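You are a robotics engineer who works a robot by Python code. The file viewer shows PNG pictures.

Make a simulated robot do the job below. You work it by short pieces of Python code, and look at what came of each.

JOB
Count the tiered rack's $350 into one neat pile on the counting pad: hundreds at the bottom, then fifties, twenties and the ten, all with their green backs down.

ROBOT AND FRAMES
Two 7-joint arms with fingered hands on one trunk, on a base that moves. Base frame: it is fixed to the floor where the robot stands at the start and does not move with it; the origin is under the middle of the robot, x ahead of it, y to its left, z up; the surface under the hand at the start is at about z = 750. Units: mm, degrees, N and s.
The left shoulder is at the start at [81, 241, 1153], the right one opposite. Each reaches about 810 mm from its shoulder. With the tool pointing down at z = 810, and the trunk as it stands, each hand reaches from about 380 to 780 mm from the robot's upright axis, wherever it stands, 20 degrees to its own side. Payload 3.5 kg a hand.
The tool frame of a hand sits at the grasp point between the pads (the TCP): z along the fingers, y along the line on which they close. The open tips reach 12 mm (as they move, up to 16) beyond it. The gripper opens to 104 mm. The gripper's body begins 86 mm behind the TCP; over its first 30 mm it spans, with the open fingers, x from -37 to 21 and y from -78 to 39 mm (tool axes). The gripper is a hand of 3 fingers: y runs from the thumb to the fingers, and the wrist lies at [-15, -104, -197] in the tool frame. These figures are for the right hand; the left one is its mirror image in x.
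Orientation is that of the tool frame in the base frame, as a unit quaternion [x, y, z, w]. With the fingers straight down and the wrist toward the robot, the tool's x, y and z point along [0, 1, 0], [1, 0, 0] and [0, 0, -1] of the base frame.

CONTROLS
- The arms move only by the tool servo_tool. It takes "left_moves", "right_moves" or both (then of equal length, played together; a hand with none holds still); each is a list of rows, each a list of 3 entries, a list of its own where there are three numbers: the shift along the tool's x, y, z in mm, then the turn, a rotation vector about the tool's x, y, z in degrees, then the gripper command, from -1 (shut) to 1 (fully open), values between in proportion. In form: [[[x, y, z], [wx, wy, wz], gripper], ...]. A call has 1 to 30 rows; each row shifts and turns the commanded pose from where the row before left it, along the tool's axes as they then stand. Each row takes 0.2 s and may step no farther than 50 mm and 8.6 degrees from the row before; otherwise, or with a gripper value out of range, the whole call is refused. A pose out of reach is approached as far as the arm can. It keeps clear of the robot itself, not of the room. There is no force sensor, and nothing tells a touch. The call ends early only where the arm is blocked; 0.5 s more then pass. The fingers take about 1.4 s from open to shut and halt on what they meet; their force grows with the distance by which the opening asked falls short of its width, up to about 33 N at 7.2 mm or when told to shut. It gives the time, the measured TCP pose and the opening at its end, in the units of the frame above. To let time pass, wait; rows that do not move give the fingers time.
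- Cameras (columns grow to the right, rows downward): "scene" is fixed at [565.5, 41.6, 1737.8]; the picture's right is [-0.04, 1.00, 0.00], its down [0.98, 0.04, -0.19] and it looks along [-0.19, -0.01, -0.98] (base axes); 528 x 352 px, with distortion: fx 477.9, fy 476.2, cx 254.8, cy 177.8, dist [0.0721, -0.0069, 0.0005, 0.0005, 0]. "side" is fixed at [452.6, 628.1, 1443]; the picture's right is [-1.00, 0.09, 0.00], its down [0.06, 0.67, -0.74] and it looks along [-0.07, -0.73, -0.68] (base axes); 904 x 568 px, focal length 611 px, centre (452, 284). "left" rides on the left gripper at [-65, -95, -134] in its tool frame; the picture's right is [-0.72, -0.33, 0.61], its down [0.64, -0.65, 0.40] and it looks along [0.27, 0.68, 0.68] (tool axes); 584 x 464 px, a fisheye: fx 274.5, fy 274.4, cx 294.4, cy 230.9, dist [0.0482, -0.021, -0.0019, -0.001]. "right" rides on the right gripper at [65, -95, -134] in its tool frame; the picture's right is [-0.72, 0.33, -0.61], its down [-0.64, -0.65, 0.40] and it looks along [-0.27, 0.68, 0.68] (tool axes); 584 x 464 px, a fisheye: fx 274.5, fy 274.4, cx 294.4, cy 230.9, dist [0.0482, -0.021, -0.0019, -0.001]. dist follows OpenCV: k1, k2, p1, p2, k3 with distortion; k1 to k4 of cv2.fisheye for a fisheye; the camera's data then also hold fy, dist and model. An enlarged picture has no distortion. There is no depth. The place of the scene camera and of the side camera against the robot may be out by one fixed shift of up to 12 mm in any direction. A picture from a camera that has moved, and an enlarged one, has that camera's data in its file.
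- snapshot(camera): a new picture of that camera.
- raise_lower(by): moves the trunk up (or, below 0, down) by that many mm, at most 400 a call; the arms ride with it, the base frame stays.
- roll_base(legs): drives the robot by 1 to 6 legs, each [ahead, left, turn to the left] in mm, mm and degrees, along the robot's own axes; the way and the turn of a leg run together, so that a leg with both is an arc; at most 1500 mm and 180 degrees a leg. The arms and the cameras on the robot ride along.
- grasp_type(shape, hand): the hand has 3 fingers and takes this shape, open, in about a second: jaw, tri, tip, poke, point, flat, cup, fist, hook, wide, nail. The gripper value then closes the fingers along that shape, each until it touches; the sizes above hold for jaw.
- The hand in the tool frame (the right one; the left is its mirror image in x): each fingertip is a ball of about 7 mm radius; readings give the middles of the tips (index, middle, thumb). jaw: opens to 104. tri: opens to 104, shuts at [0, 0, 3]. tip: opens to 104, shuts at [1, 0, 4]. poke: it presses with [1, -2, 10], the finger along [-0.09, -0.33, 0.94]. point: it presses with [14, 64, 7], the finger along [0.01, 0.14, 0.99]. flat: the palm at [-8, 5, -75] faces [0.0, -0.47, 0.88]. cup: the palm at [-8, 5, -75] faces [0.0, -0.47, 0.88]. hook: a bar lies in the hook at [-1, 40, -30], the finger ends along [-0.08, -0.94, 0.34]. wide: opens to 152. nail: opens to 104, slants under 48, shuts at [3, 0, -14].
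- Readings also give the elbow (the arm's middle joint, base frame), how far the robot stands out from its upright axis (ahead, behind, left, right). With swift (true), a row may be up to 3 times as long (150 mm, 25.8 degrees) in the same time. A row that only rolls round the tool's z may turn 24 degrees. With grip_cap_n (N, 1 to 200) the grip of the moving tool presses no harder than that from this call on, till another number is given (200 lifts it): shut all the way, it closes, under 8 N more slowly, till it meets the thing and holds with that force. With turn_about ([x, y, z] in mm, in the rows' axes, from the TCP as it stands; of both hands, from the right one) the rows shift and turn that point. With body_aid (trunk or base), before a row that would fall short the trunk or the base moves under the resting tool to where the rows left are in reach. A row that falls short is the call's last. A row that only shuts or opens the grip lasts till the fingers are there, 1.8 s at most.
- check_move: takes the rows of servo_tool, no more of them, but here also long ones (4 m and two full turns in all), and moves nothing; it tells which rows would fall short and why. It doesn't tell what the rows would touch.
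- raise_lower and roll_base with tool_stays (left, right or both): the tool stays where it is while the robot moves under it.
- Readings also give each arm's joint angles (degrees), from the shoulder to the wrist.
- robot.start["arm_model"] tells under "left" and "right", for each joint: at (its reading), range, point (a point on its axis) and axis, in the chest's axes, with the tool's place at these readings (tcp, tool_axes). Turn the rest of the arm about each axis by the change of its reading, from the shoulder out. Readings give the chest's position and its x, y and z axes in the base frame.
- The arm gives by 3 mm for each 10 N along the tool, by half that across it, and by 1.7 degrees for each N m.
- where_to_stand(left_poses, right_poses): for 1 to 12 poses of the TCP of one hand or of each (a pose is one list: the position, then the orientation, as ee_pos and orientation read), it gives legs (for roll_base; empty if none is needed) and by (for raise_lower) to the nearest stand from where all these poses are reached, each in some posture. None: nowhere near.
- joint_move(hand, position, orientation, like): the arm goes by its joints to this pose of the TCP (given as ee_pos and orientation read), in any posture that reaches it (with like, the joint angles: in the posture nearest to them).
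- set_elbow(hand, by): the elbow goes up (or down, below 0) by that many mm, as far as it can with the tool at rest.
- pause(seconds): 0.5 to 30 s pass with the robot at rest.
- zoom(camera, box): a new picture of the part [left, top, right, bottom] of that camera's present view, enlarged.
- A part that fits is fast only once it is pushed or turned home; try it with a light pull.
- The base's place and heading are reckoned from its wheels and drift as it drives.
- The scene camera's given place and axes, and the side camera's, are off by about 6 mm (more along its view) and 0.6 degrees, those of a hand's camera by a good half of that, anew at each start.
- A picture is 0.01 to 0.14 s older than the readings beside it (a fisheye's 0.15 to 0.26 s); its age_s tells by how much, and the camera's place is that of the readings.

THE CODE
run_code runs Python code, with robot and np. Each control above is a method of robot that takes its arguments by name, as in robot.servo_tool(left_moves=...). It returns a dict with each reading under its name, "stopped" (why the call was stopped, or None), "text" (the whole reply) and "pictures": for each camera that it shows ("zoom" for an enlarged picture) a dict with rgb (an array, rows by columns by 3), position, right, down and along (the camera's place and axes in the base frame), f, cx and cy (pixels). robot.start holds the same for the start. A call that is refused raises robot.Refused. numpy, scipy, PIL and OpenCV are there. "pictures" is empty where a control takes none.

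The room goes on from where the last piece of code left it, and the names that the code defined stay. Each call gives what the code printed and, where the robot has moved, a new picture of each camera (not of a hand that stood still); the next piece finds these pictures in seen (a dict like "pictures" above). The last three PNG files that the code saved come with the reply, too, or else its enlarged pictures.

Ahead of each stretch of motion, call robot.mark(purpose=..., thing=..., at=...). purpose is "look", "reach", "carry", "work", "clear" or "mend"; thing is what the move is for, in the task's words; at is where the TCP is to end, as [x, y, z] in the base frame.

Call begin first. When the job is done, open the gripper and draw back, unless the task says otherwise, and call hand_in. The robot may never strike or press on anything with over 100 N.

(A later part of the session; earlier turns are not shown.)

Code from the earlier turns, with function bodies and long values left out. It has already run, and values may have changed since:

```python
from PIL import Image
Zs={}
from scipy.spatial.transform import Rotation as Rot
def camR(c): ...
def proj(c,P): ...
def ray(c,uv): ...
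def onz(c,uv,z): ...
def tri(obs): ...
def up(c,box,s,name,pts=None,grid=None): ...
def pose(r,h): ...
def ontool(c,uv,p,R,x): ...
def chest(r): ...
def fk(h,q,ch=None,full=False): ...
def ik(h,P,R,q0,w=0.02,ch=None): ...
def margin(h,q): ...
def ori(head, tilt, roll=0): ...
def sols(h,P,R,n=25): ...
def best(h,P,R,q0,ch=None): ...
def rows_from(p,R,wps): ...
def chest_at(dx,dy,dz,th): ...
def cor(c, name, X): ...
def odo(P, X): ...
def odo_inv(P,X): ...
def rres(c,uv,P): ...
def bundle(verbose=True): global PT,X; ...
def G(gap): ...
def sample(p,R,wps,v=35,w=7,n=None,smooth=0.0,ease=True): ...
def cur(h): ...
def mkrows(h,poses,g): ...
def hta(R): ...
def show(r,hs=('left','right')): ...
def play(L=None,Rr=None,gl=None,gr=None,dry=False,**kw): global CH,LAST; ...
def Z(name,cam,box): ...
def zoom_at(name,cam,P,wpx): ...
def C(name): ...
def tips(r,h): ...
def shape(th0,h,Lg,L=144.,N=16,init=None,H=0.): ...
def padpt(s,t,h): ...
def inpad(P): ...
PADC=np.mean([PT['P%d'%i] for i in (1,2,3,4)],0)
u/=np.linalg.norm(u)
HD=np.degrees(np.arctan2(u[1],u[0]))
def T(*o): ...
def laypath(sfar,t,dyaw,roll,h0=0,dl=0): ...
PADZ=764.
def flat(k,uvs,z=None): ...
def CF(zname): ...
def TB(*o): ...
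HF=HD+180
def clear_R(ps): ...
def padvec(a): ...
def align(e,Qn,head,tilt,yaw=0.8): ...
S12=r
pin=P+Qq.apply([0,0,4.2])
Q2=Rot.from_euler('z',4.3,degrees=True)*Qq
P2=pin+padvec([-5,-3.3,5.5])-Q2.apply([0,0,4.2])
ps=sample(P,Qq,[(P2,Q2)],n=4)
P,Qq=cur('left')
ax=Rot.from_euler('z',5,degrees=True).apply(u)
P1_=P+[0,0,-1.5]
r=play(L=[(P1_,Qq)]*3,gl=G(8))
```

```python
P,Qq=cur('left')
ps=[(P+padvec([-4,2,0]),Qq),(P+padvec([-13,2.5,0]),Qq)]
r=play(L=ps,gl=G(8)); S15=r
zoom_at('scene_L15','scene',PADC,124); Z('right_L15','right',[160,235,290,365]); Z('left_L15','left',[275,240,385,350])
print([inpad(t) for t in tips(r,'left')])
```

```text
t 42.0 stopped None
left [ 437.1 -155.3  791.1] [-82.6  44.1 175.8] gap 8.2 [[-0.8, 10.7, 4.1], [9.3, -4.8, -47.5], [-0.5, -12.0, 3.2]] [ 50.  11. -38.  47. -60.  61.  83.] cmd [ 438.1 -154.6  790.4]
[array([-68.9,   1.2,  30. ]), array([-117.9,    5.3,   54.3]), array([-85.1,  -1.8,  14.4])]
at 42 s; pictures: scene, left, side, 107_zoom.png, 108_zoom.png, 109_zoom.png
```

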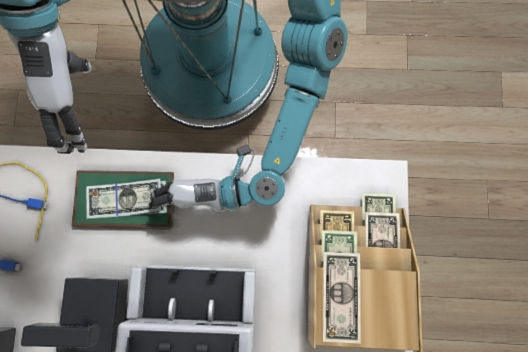

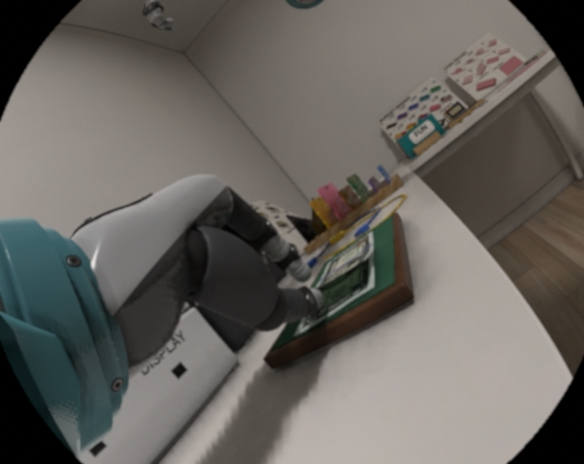

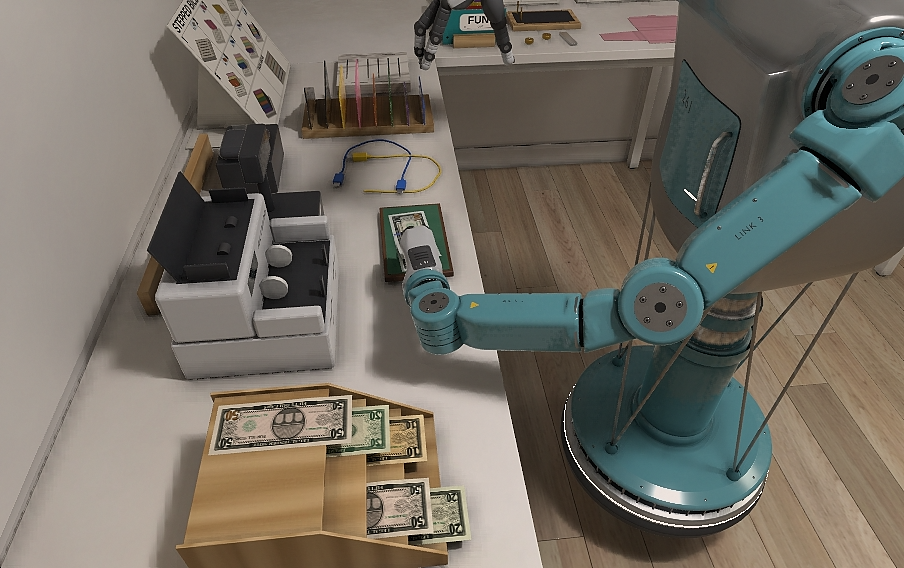

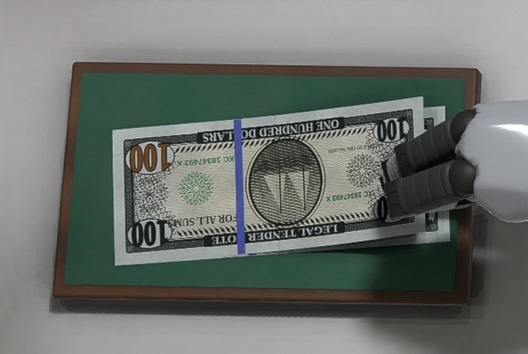

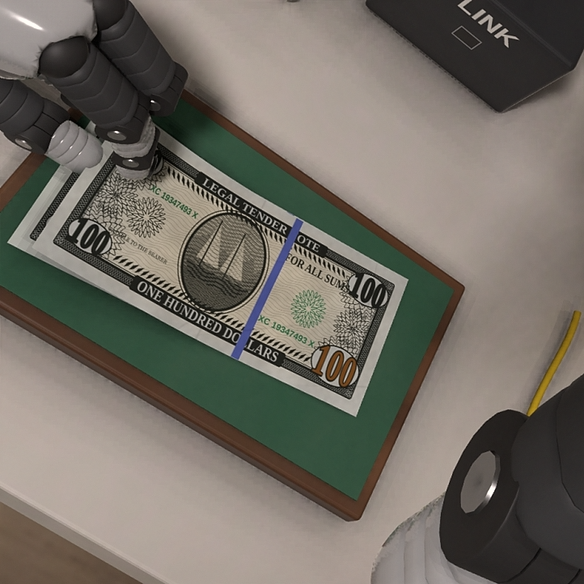

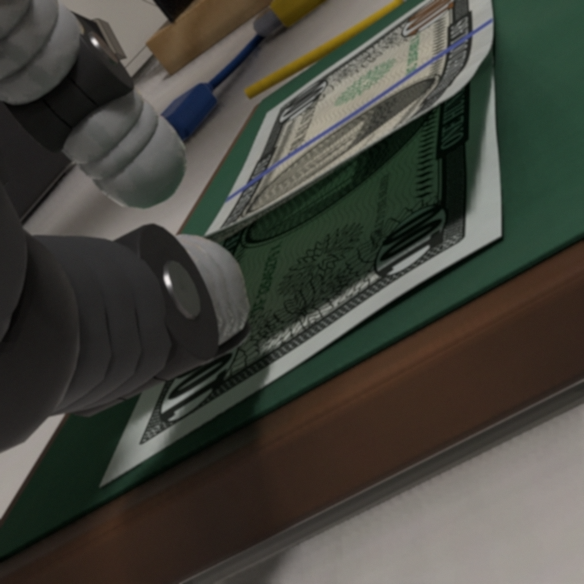

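```python
def grasp_pose(n,below=12,inside=9,tilt=20):
    m=(PT[n+'a']+PT[n+'b'])/2; Qg=ori(0.5,tilt)
    idx=m+np.array([inside,0,-below])-np.array([-0.4,1.7,1.0])
    return idx-Qg.apply([-0.4,26.3,3.6]),Qg
P,Qq=cur('left')
Pg,Qg=grasp_pose('R4'); print(Pg)
w1=[(P+padvec([-13,0,0]),Qq,9),(P+padvec([-24,0,35]),ori(HF+2,127,-3),25)]
w2=[([415,-30,875],ori(65,92,-2)),([425,100,890],ori(28,50)),(Pg+[-65,-12,10],ori(4,23),32),(Pg+[-32,0,0],Qg,18),(Pg,Qg,12)]
ps=sample(P,Qq,w1+w2,v=42,w=8,smooth=0.5)
for a,b in ps: print(a,hta(b),(a+b.apply([15,-104,-197])).round(0))
print(len(ps),clear_R(ps).min())
r=robot.check_move(left_moves=mkrows('left',ps,G(40))); print(r['text'])
```

```text
[547.7 198.2 861.8]
[ 438.  -150.1  790.5] [-83.   44.  175.7] [419.  64. 852.]
[ 437.7 -141.5  795.7] [-83.5  45.4 175.9] [421.  71. 862.]
[ 437.3 -133.2  814.5] [-85.4  50.4 176.8] [430.  73. 900.]
[ 435.  -120.1  829.9] [-88.   56.4 178.6] [441.  76. 936.]
[ 431.2 -102.9  839. ] [ -90.9   62.5 -179. ] [451.  80. 966.]
[427.3 -85.3 847.7] [ -93.8   68.6 -176.7] [459.  81. 994.]
[423.4 -67.7 856.4] [ -96.9   74.8 -174.7] [ 466.   79. 1020.]
[419.5 -50.1 865.1] [-100.7   80.9 -173.4] [ 470.   74. 1044.]
[416.3 -32.5 872.8] [-101.6   87.  -169.3] [ 472.   68. 1064.]
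[416.2 -14.4 876.7] [ 35.3  86.7 -27.2] [ 468.   64. 1079.]
[417.6   3.9 878.9] [ 39.8  80.8 -17.4] [ 461.   62. 1090.]
[419.   22.1 881. ] [ 38.5  74.9 -13.4] [ 452.   60. 1099.]
[420.4  40.4 883.1] [ 36.5  68.9 -10. ] [ 440.   59. 1105.]
[421.8  58.6 885.2] [34.1 63.1 -6.9] [ 427.   59. 1108.]
[423.2  76.9 887.3] [31.5 57.3 -3.9] [ 412.   61. 1110.]
[425.7  95.2 888.9] [28.4 51.5 -1.3] [ 396.   65. 1108.]
[434.5 114.  886.9] [23.3 45.6 -1.2] [ 382.   77. 1101.]
[447.1 133.1 883. ] [17.7 39.7 -1.8] [ 370.   96. 1089.]
[459.9 152.2 879. ] [12.5 33.6 -1.6] [ 359.  117. 1075.]
[472.7 171.1 874.9] [ 7.7 27.7 -0.9] [ 350.  141. 1059.]
[486.6 186.  870.6] [ 4.  23.2 -0.2] [ 348.  162. 1044.]
[502.3 193.3 865.9] [ 1.9 21.2 -0. ] [ 357.  173. 1034.]
[517.3 197.5 862.4] [ 0.7 20.2 -0. ] [ 368.  181. 1028.]
[529.7 198.2 861.8] [ 0.5 20.  -0. ] [ 380.  182. 1027.]
[541.7 198.2 861.8] [ 0.5 20.  -0. ] [ 392.  182. 1027.]
[547.7 198.2 861.8] [ 0.5 20.  -0. ] [ 398.  182. 1027.]
26 170.0
every row is in reach
left fingertips at the last pose, as now bent (base frame): [[547.0, 199.0, 850.0], [505.0, 189.0, 882.0], [554.0, 198.0, 872.0]]
at 42 s; pictures: scene, side
```

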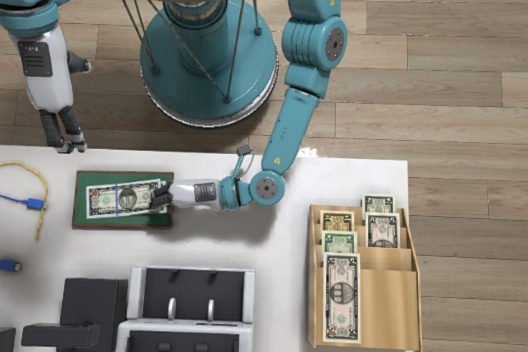

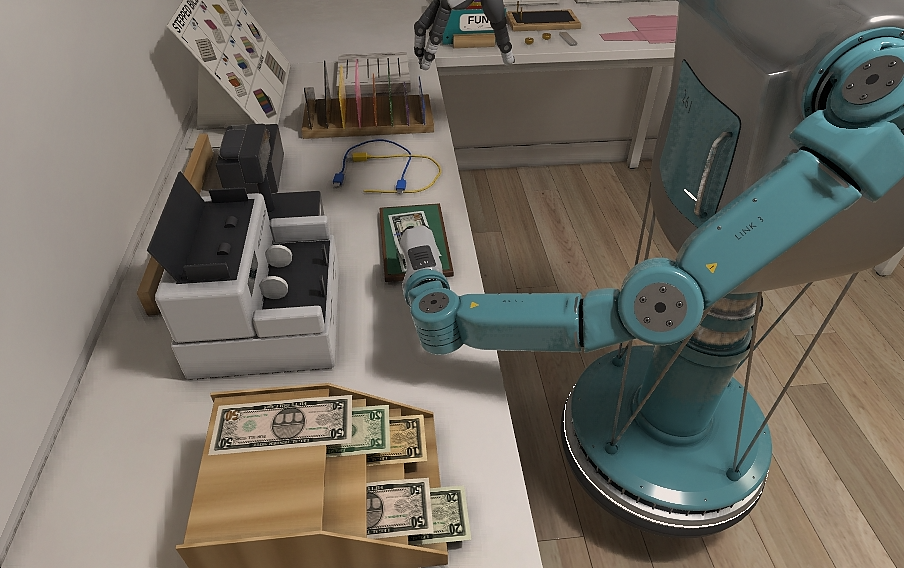

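```python
ps=sample(P,Qq,w1,v=42,w=8,smooth=0.4,n=4)
robot.mark(purpose='clear',thing='second hundred on the pile',at=ps[-1][0].tolist())
r=play(L=ps,gl=G(8))
ps=sample(*cur('left'),w2,v=42,w=8,smooth=0.5); print(len(ps))
robot.mark(purpose='reach',thing='fifty on the top tier',at=Pg.tolist())
r=play(L=ps+[ps[-1]]*2,gl=[G(20)]+[G(40)]*(len(ps))+[-1],grip_cap_n=8); S16=r
print(tips(r,'left'))
zoom_at('side_L16','side',[560,199,850],200); zoom_at('scene_L16','scene',[560,199,850],130); zoom_at('scene_P2','scene',PADC,124)
```

```text
t 43.3 stopped None
left [ 436.9 -129.9  825.8] [-86.6  53.2 176.6] gap 8.2 [[-0.8, 10.7, 4.1], [9.3, -4.8, -47.5], [-0.5, -12.0, 3.2]] [ 55.  18. -45.  58. -66.  61.  97.] cmd [ 437.4 -130.6  825.4]
23
t 50.0 stopped None
left [547.2 198.8 860.8] [ 0.6 19.9 -0. ] gap 0.3 [[-2.0, 4.3, 3.8], [9.3, -4.8, -47.5], [0.2, -9.9, 4.1]] [  75.   50.  -76.   84. -126.   56.   40.] cmd [547.7 198.2 861.8]
[[549.3 200.8 855.5]
 [504.3 189.1 881.5]
 [554.4 198.7 868.7]]
at 50 s; pictures: scene, left, side, 115_zoom.png, 116_zoom.png, 117_zoom.png
```

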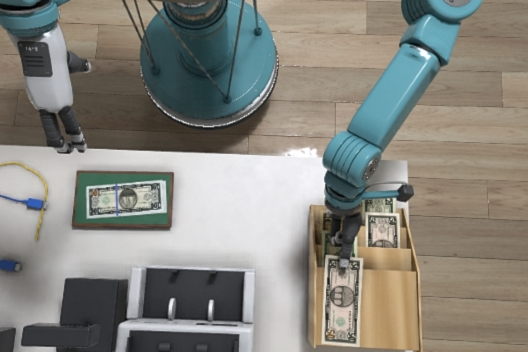

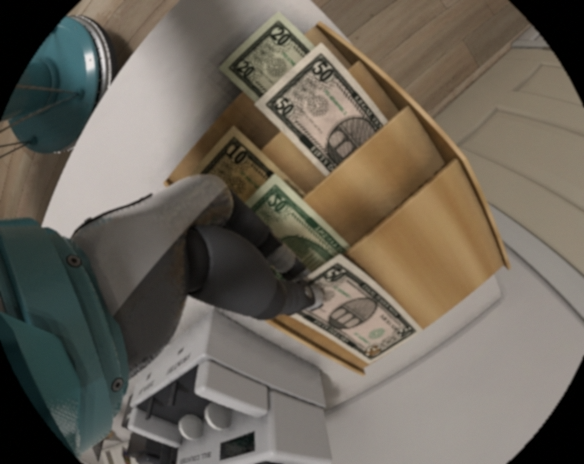

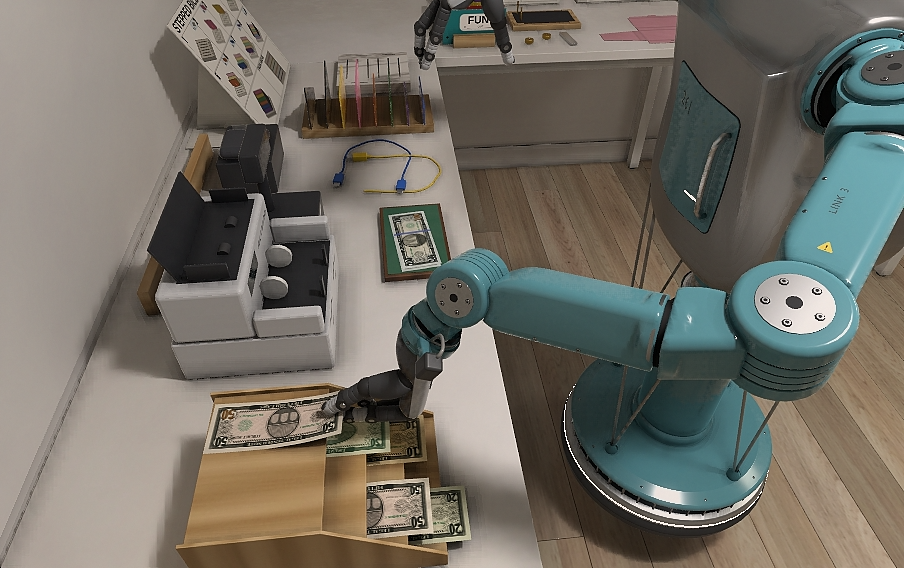

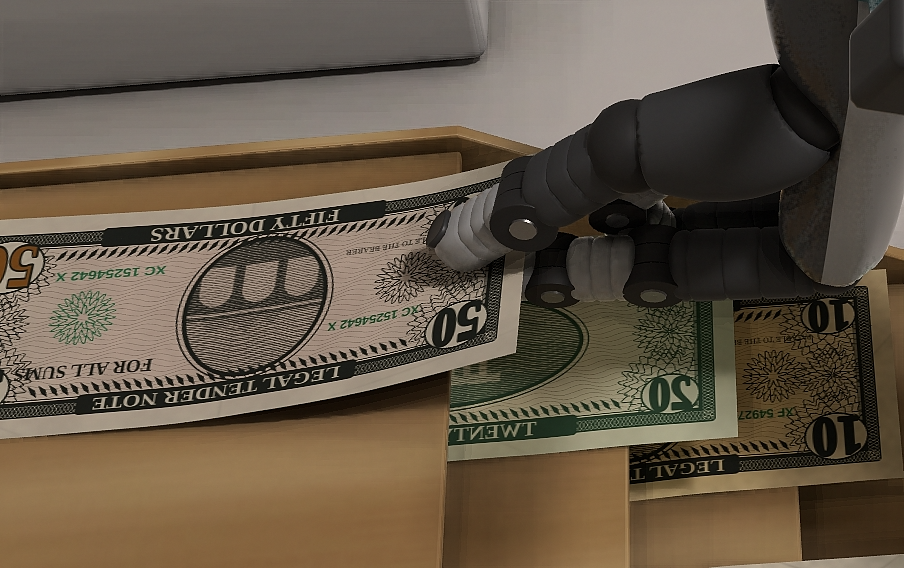

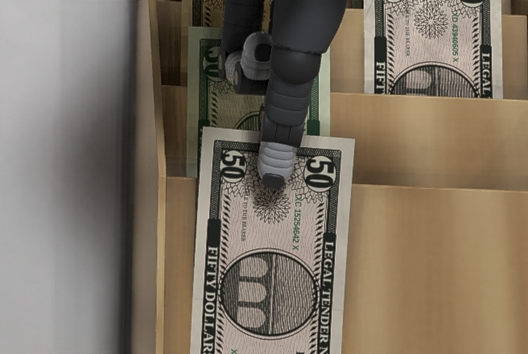

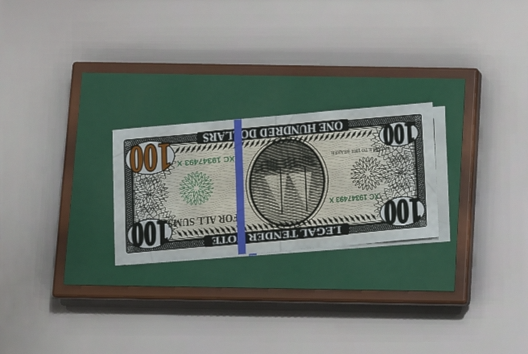

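```python
flat('scene_P2',[(112,129),(116,265),(438,238),(432,102)])
PILE=np.array([-6.3,1.4]); PY=5.7
def pilept(s,t,h):
    a=np.radians(PY); return padpt(PILE[0]+s*np.cos(a)-t*np.sin(a),PILE[1]+s*np.sin(a)+t*np.cos(a),h)
def inpile(P):
    q=inpad(P); a=np.radians(PY); d=q[:2]-PILE; return np.array([d[0]*np.cos(a)+d[1]*np.sin(a),-d[0]*np.sin(a)+d[1]*np.cos(a),q[2]])
def TP(*o):
    P,e=tri([(C(k),uv) for k,uv in o]); return inpile(P),np.round(e,1)
HP=HD+PY
hov=pilept(74-74-3,0,133)
wp=[([522,198,912],ori(0.5,18,-4),26),([478,188,982],ori(-4,15,-8),32),([440,100,985],ori(-30,15,-8)),([425,-40,960],ori(-62,15,-8)),(pilept(-40,0,152),ori(HP,15,-8),30),(hov,ori(HP,15,-8),18)]
ps=sample(*cur('left'),wp,v=42,w=8,smooth=0.8); print(len(ps),clear_R(ps).min())
robot.mark(purpose='carry',thing='first fifty to the pile',at=pilept(-66,0,20).tolist())
r=play(L=ps,gl=-1); S17=r
def hoverpics(n):
    Z('side_H'+n,'side',[365,160,465,235]); Z('scene_H'+n,'scene',[60,160,150,220]); Z('right_H'+n,'right',[205,235,305,345]); Z('left_H'+n,'left',[285,205,395,315])
hoverpics('17')
print([inpile(t) for t in tips(r,'left')])
```

```text
scene_P2 centre [-3.8  1. ] yaw 5.9 len 155.3 [[77.2, -24.1], [69.7, 42.1], [-84.3, 26.4], [-77.9, -40.1]]
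21 81.0
t 55.6 stopped None
left [ 440.1 -224.7  899.3] [-82.5  14.8  -8. ] gap 0.3 [[-0.7, 4.0, 4.4], [9.6, -2.2, -59.6], [0.6, -9.3, 3.6]] [ 79.  16. -75.  73. -87.  62. -30.] cmd [ 440.  -225.2  898.9]
[array([ -0.3,   0.3, 128.3]), array([-60.2,  -9.2, 152. ]), array([  2.3,   0.9, 141.4])]
at 56 s; pictures: scene, left, side, 121_zoom.png, 122_zoom.png, 123_zoom.png
```

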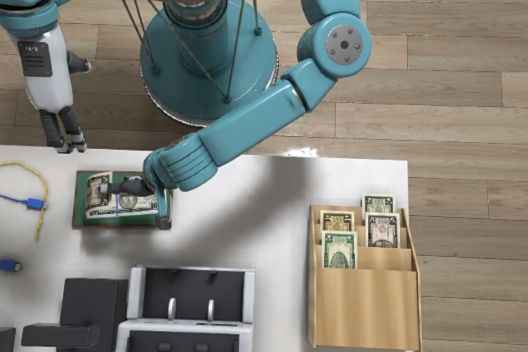

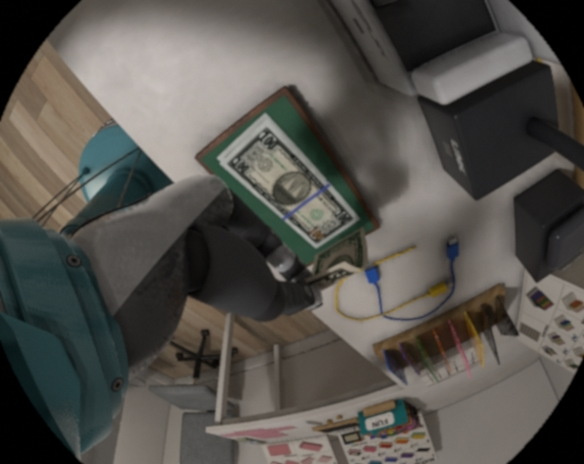

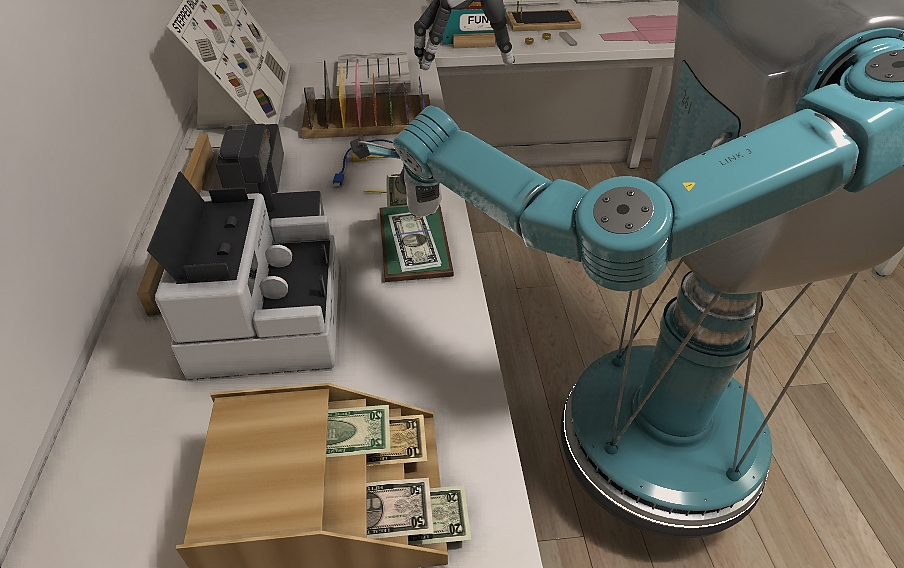

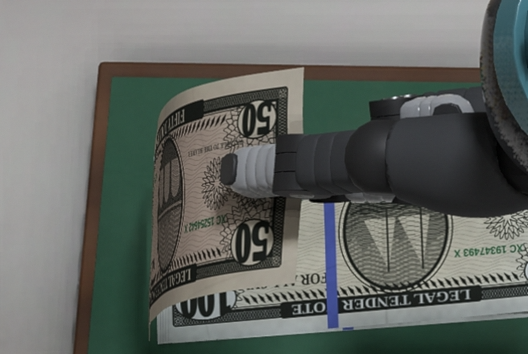

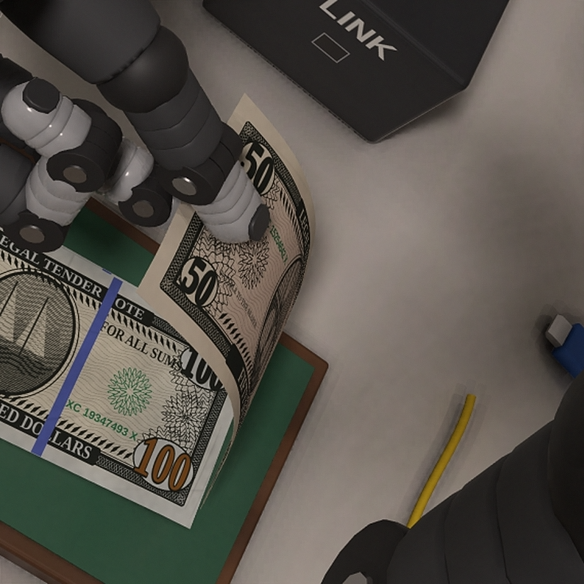

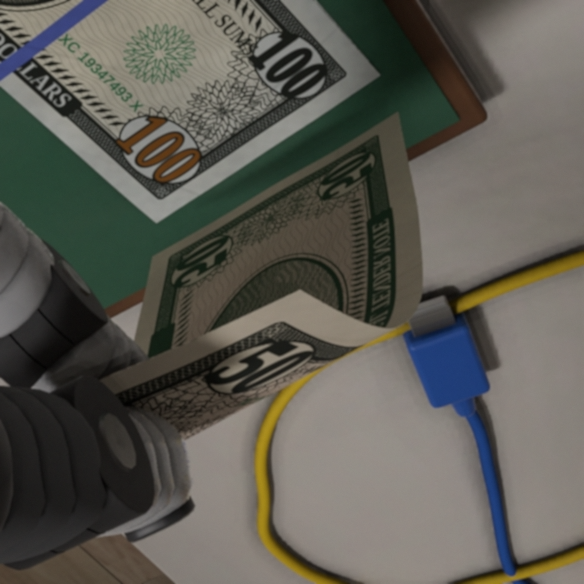

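```python
def local(k,pairs):
    c=C(k); d=np.zeros(3)
    for uv,P in pairs:
        o,rr=ray(c,uv); v=P-o; d+=v-rr*(v@rr)
    c['position']=c['position']+d/len(pairs); return c
def TT(*o):
    P,e=tri([(C(k) if isinstance(k,str) else k,uv) for k,uv in o]); return inpile(P),np.round(e,1)
cl=local('left_H17',[((157,221),padpt(77.2,-24.1,-1.5)),((381,75),padpt(69.7,42.1,-1.5))]); print(cl['position']-C('left_H17')['position'])
cr=local('right_H17',[((191,528),padpt(77.2,-24.1,-1.5))]); print(cr['position']-C('right_H17')['position'])
print('na',TT(('scene_H17',(304,65)),(cr,(138,290))))
print('nb',TT(('scene_H17',(296,287)),(cr,(245,94))))
print('fa',TT((cl,(154,256)),(cr,(196,517))))
print('fb',TT((cl,(398,113)),('scene_H17',(148,342))))
print('th',TT(('scene_H17',(243,166)),(cr,(234,218))))
Image.fromarray(Zs['side_H17']['rgb']).save('a.png')
```

```text
[ 1.5  0.9 -1.1]
[-1.  -0.4 -0.2]
na (array([-12.9, -29.4, 138.4]), array([0.5, 0.5]))
nb (array([ -8.1,  37.8, 136.6]), array([0.5, 0.5]))
fa (array([ 75.4, -34. ,  14. ]), array([0.8, 0.8]))
fb (array([76.4, 34.5, 18.3]), array([0.4, 0.4]))
th (array([  4.1,   0.6, 140.2]), array([1.1, 1.1]))
at 56 s; pictures: a.png
```

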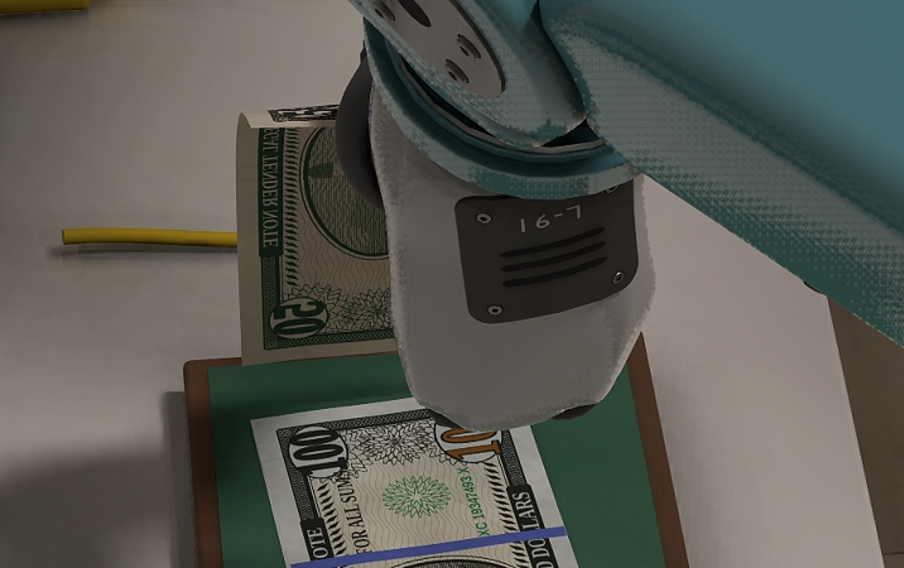

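```python
def pilevec(a): return pilept(a[0],a[1],a[2])-pilept(0,0,0)
def align2(e,Qn,head,tilt):
    e=pilevec(e); e/=np.linalg.norm(e); tgt=pilevec([0,1,0])
    a=np.cross(e,tgt); Rc=Rot.from_rotvec(a/max(np.linalg.norm(a),1e-9)*np.arccos(np.clip(e@tgt,-1,1)))
    return ori(head,tilt).inv()*Rc*Qn
def lay_normal(e,t,send=80,dl=0,hz=0):
    Qoff=align2(e,cur('left')[1],HP,15); print('off',np.degrees(Qoff.as_rotvec()))
    tab=[(126,73,15,72,6),(117,73,15,72,10),(104,95,16,72,14),(94,105,17,72,14),(84,114,18,72,14),(69,124,20,73,14),(55,130,23,(75+send)/2-1.5,14),(40,135,26,send-2,14),(31,137.3,28,send-.5,12),(23.5,139,30,send,10)]
    w=[]
    for h,x,tl,sf,v in tab:
        Qq=ori(HP,tl)*Qoff; w.append((pilept(sf-x-dl*min(1,x/139),t,h-4+hz+dl*h/140)-Qq.apply([0,0,3.9]),Qq,v))
    return sample(*cur('left'),w,smooth=0.3)
ps=lay_normal([0.058,1,0],-2.9,send=81); print(len(ps))
r=play(L=ps,gl=-1); S18=r
def laypics(n):
    zoom_at('scene_Y'+n,'scene',PADC,124); Z('right_Y'+n,'right',[160,235,290,365]); Z('left_Y'+n,'left',[240,200,440,400])
laypics('18'); print([inpile(t) for t in tips(r,'left')])
```

```text
off [ 0.2 -3.2 -8.9]
13
t 58.9 stopped None
left [ 429.7 -167.4  788.1] [-79.3  30.3  -7.2] gap 0.3 [[-1.9, 4.8, 4.0], [9.6, -2.2, -59.6], [0.6, -9.3, 3.6]] [ 76.  17. -86.  70. -95.  62. -26.] cmd [ 429.5 -167.8  787.4]
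[array([-60.8,  -1.5,  15.8]), array([-110.8,  -15. ,   55.1]), array([-53.9,  -1.8,  28.4])]
at 59 s; pictures: scene, left, side, 126_zoom.png, 127_zoom.png, 128_zoom.png
```

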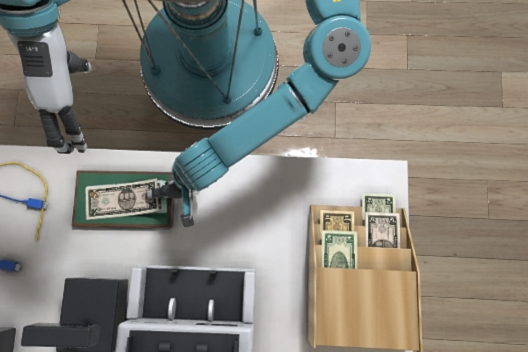

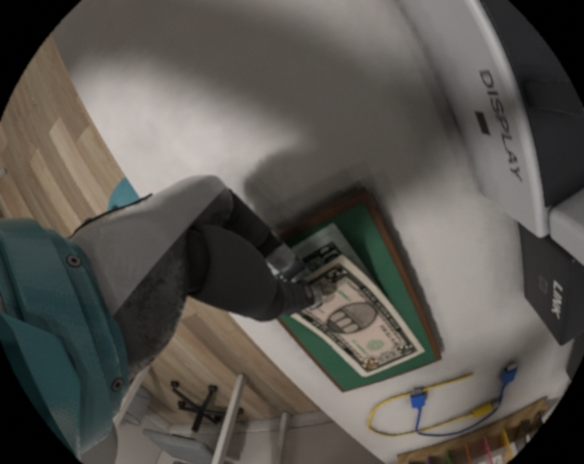

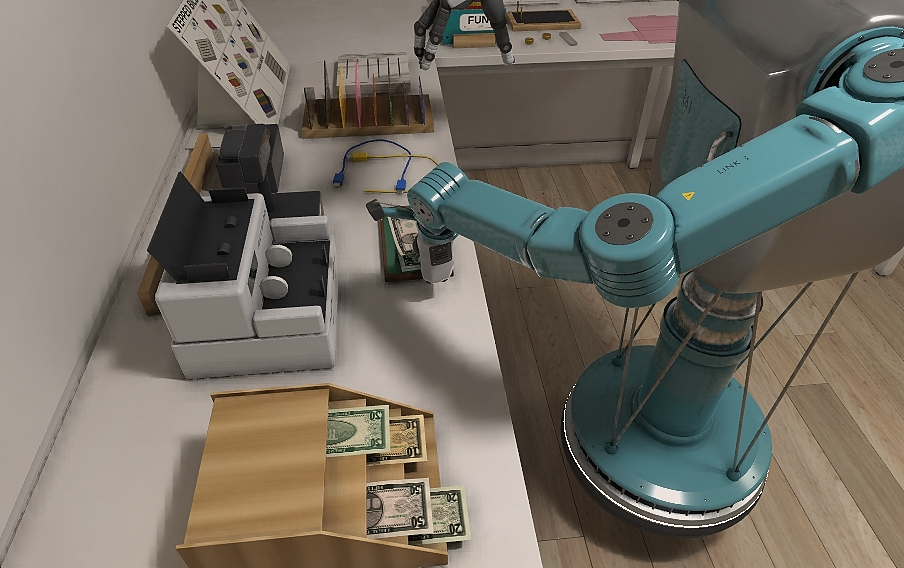

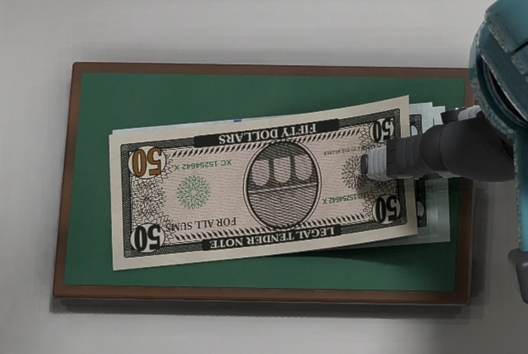

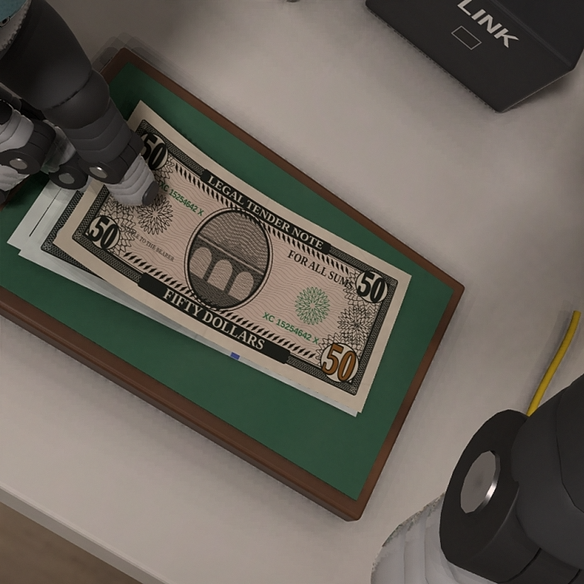

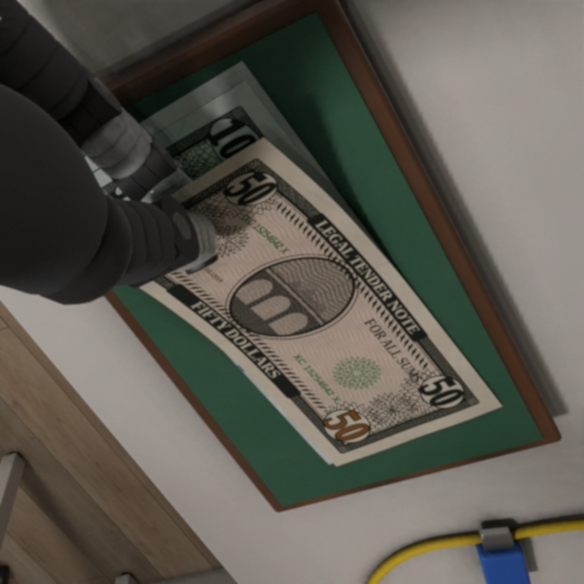

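```python
def flatp(k,uvs,z=None): return [inpile(onz(C(k),uv,z or PADZ+0.7))[:2] for uv in uvs]
print('far',flatp('scene_Y18',[(108,135),(113,270)]))
print('near',TT(('scene_Y18',(409,95)),('right_Y18',(53,241))),TT(('scene_Y18',(417,235)),('right_Y18',(140,99))))
print('h2',flatp('scene_P2',[(112,129),(116,265),(438,238),(432,102)]),'h1',flatp('scene_L12',[(125,263),(449,241),(444,107)]))
```

```text
far [array([ 82.3, -30.7]), array([80.9, 35.3])]
near (array([-69.7, -32.5,  27.6]), array([0.3, 0.3])) (array([-70.5,  34. ,  25.1]), array([0.2, 0.2]))
h2 [array([ 80.3, -33.5]), array([79.5, 33. ]), array([-75.3,  32.7]), array([-75.5, -34.1])] h1 [array([75.1, 32.4]), array([-80.5,  34.6]), array([-81.2, -31.1])]
at 59 s; pictures: none, as the robot has not moved
```

```python
def release(shift=(0,0,0),yaw=0,thing=''):
    P,Qq=cur('left'); pin=P+Qq.apply([0,0,4]); Qq=Rot.from_euler('z',yaw,degrees=True)*Qq
    P=pin+pilevec(shift)-Qq.apply([0,0,4])
    ps=[(P,Qq)]*3+[(P+pilevec([-5,0,0]),Qq),(P+pilevec([-14,0,0]),Qq),(P+pilevec([-26,0,1]),Qq)]
    robot.mark(purpose='clear',thing=thing,at=ps[-1][0].tolist())
    return play(L=ps,gl=G(8))
r=release((0,-1.2,0),thing='first fifty on the pile'); S19=r
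laypics('19'); print([inpile(t) for t in tips(r,'left')])
```

```text
t 60.5 stopped None
left [ 423.7 -140.9  788.1] [-79.4  30.1  -7.2] gap 9.4 [[-1.0, 10.2, 4.6], [9.3, -4.3, -47.2], [-0.2, -12.4, 3.1]] [ 76.  22. -85.  75. -95.  62. -26.] cmd [ 424.9 -142.1  788.4]
[array([-89.9,  -5.7,  11. ]), array([-126.3,  -16.2,   50.5]), array([-80. ,  -3.1,  31.2])]
at 60 s; pictures: scene, left, side, 131_zoom.png, 132_zoom.png, 133_zoom.png
```

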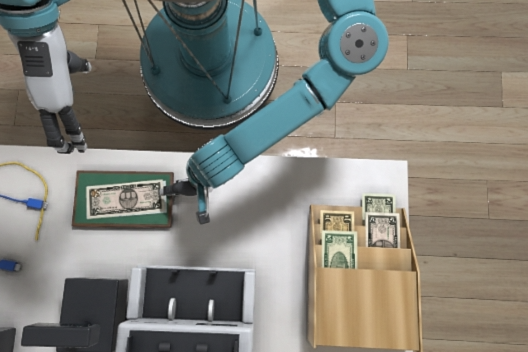

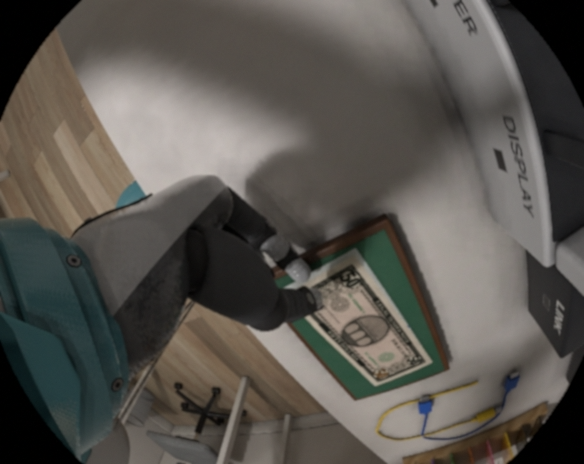

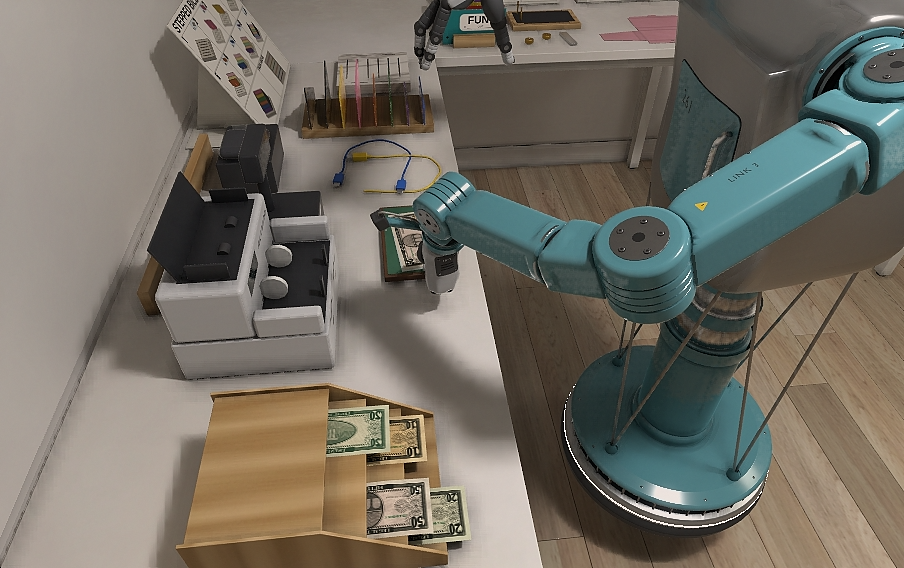

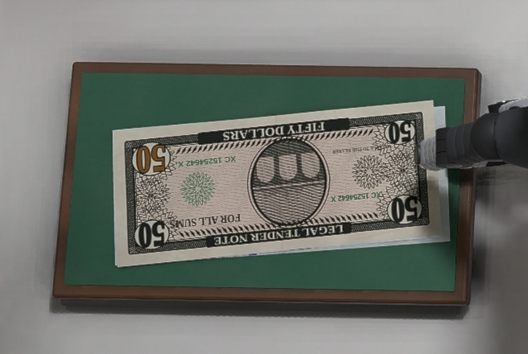

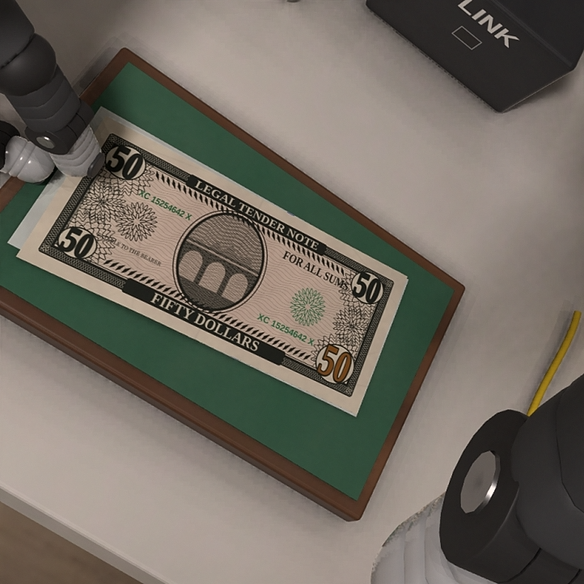

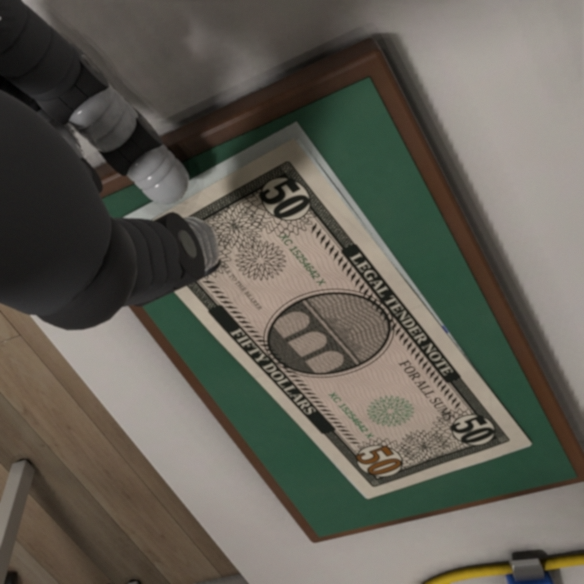

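```python
def fetch(n,thing,first,below=12,inside=9,dry=False):
    Pg,Qg=grasp_pose(n,below,inside)
    zc=max(Pg[2]+25,835)
    w=first+[([385,min(90,Pg[1]-120),zc],ori(-32,22,-3)),(np.array([min(Pg[0]-55,410),Pg[1]-25,Pg[2]+16]),ori(-4,20),32),(Pg+[-30,0,0.5],Qg,18),(Pg,Qg,12)]
    ps=sample(*cur('left'),w,v=42,w=8,smooth=0.5); print(len(ps),Pg)
    if dry:
        for a,b in ps: print(a,hta(b),'idx',a+b.apply([0,26.3,3.6]))
        return
    robot.mark(purpose='reach',thing=thing,at=Pg.tolist())
    return play(L=ps+[ps[-1]]*2,gl=[G(8),G(20)]+[G(40)]*(len(ps)-1)+[-1],grip_cap_n=8)
first=[([418,-100,820],ori(-73,28,-6),30)]
r=fetch('L2','fifty on the second tier',first); S20=r
print(tips(r,'left'))
zoom_at('side_L20','side',[470,288,800],200); zoom_at('scene_L20','scene',[470,288,800],110); zoom_at('scene_P3','scene',PADC,124)
```

```text
18 [463.3 285.9 808.7]
t 66.6 stopped None
left [463.1 284.8 810.7] [ 0.2 19.9 -0. ] gap 0.1 [[-1.3, 3.7, 3.2], [9.3, -4.3, -47.2], [0.7, -8.9, 4.2]] [  66.   68.  -79.   93. -126.   42.   40.] cmd [463.3 285.9 808.7]
[[464.8 286.1 806.1]
 [420.2 275.4 830.8]
 [470.1 284.1 817.6]]
at 67 s; pictures: scene, left, side, 136_zoom.png, 137_zoom.png, 138_zoom.png
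```

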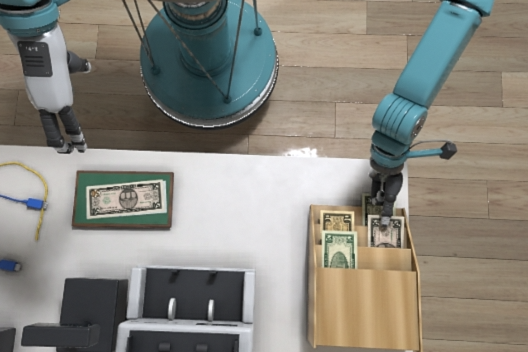

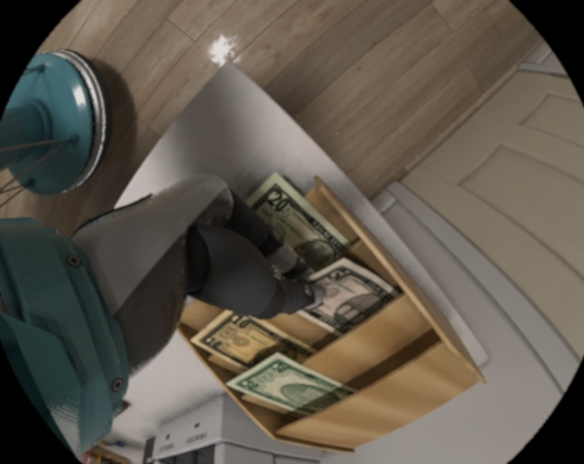

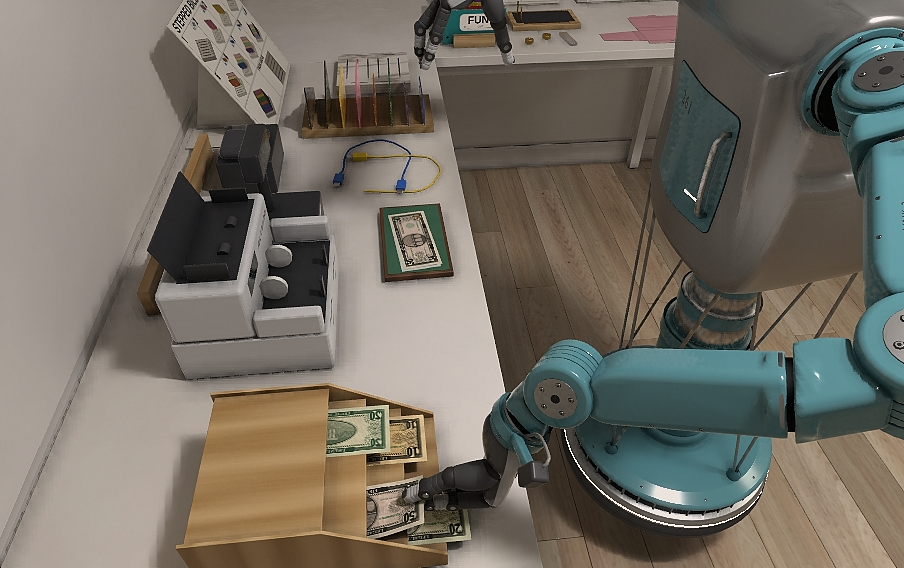

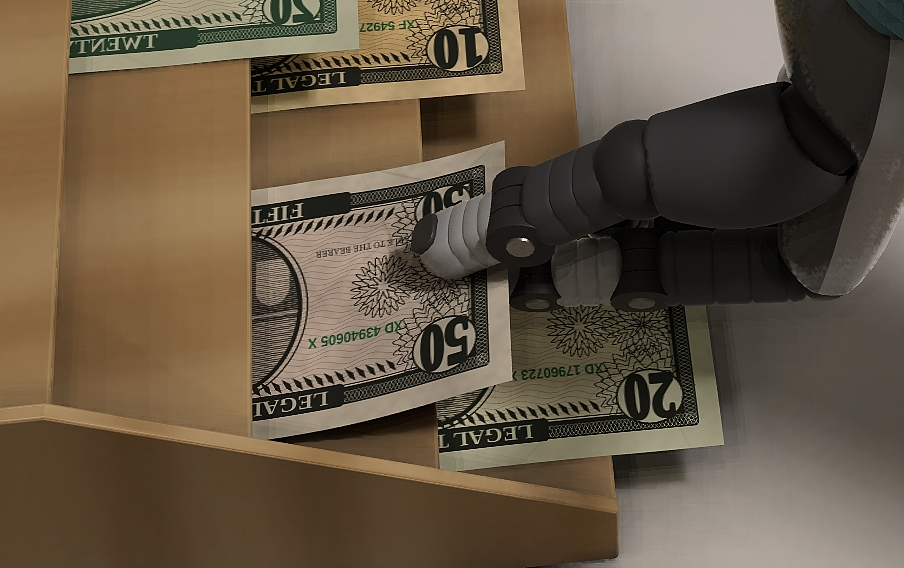

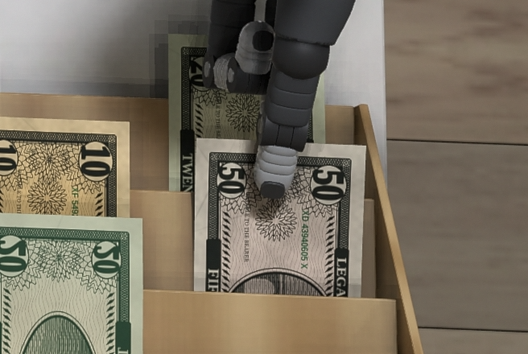

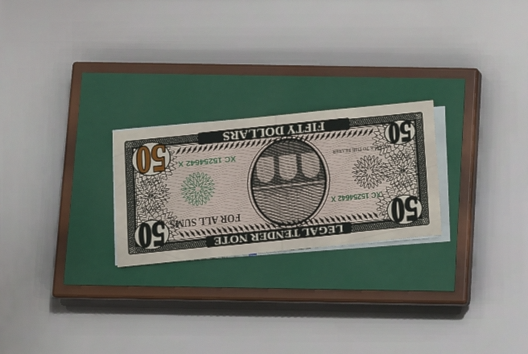

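```python
hov=pilept(-3,-2.5,133)
def carry_tail(z): return [([400,0,z-8],ori(-60,15,-8)),(pilept(-40,-2.5,150),ori(HP+2,15,-8),30),(hov,ori(HP+3,15,-8),18)]
wp=[([432,286,824],ori(0.5,19,-2),20),([400,285,852],ori(0.5,17,-5),24),([384,280,902],ori(-1,15,-8),30),([378,248,942],ori(-9,15,-8),36),([382,160,945],ori(-28,15,-8))]+carry_tail(945)
ps=sample(*cur('left'),wp,v=42,w=8,smooth=0.7); print(len(ps),clear_R(ps).min())
robot.mark(purpose='carry',thing='second fifty to the pile',at=pilept(-62,-2,21).tolist())
r=play(L=ps,gl=-1); S21=r
hoverpics('21')
print([inpile(t) for t in tips(r,'left')])
```

```text
23 79.0
t 72.3 stopped None
left [ 435.9 -224.9  898.5] [-79.7  14.9  -7.7] gap 0.1 [[-2.5, 4.1, 4.6], [8.5, -1.7, -59.1], [0.3, -7.9, 3.7]] [ 79.  17. -76.  77. -90.  60. -24.] cmd [ 437.5 -225.6  898.9]
[array([ -0.7,  -1.9, 127.1]), array([-59.7, -15.1, 150.5]), array([  1.7,  -3. , 139.2])]
at 73 s; pictures: scene, left, side, 142_zoom.png, 143_zoom.png, 144_zoom.png
```

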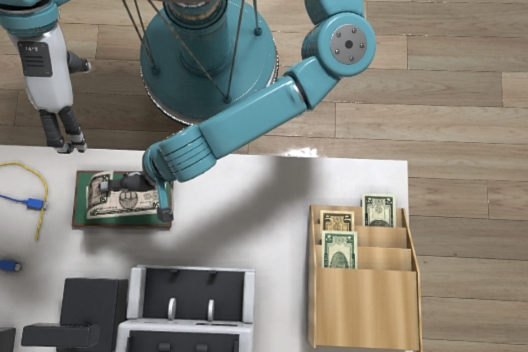

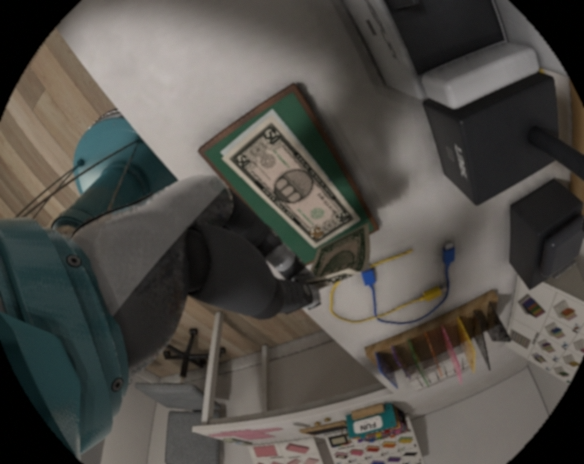

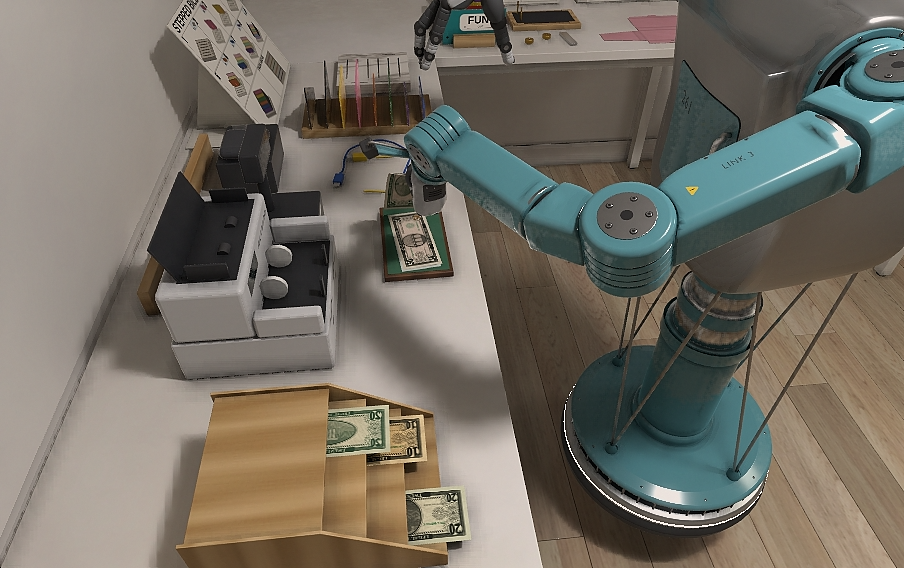

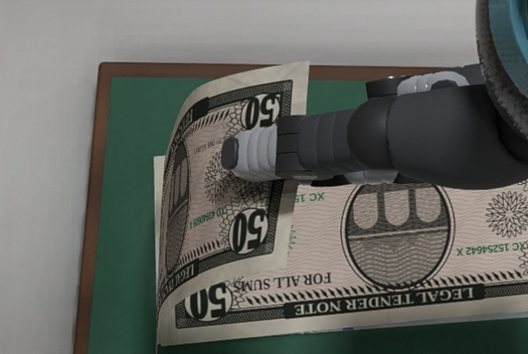

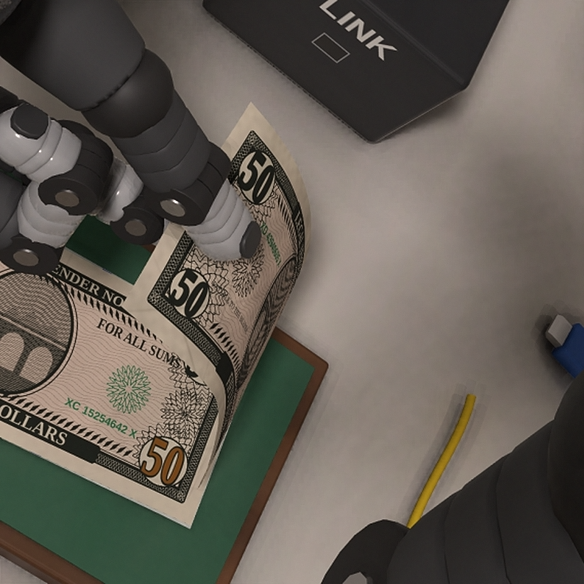

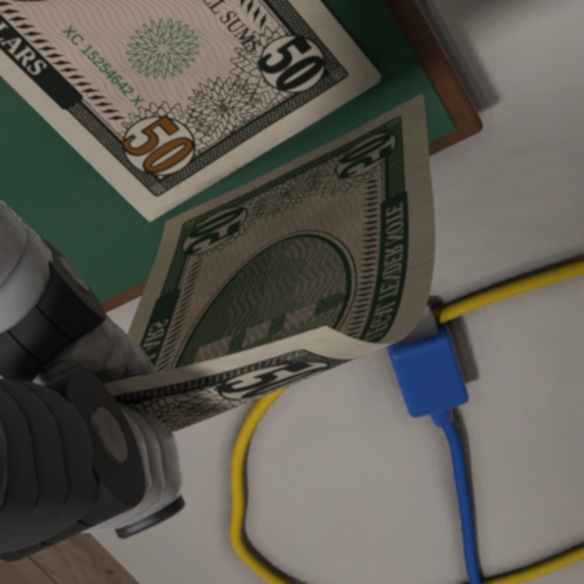

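```python
cl=local('left_H21',[((149,222),padpt(77.2,-24.1,-1.)),((382,78),padpt(69.7,42.1,-1.))])
cr=local('right_H21',[((191,528),padpt(77.2,-24.1,-1.))])
print('na',TT(('scene_H21',(310,61)),(cr,(124,303))))
print('nb',TT(('scene_H21',(284,273)),(cr,(251,101))))
print('fa',TT((cl,(166,220)),(cr,(201,492))))
print('fb',TT((cl,(422,95)),('scene_H21',(157,353))))
print('th',TT(('scene_H21',(243,154)),(cr,(226,236))))
Image.fromarray(Zs['side_H21']['rgb']).save('a.png')
```

```text
na (array([-13.1, -31.7, 133.1]), array([0.6, 0.6]))
nb (array([ -6.5,  34.1, 141.4]), array([0.1, 0.1]))
fa (array([ 74. , -25.5,  10.6]), array([0.5, 0.5]))
fb (array([72.8, 40.2, 20.1]), array([1., 1.]))
th (array([  4.9,  -3.6, 137.5]), array([1., 1.]))
at 73 s; pictures: a.png
```

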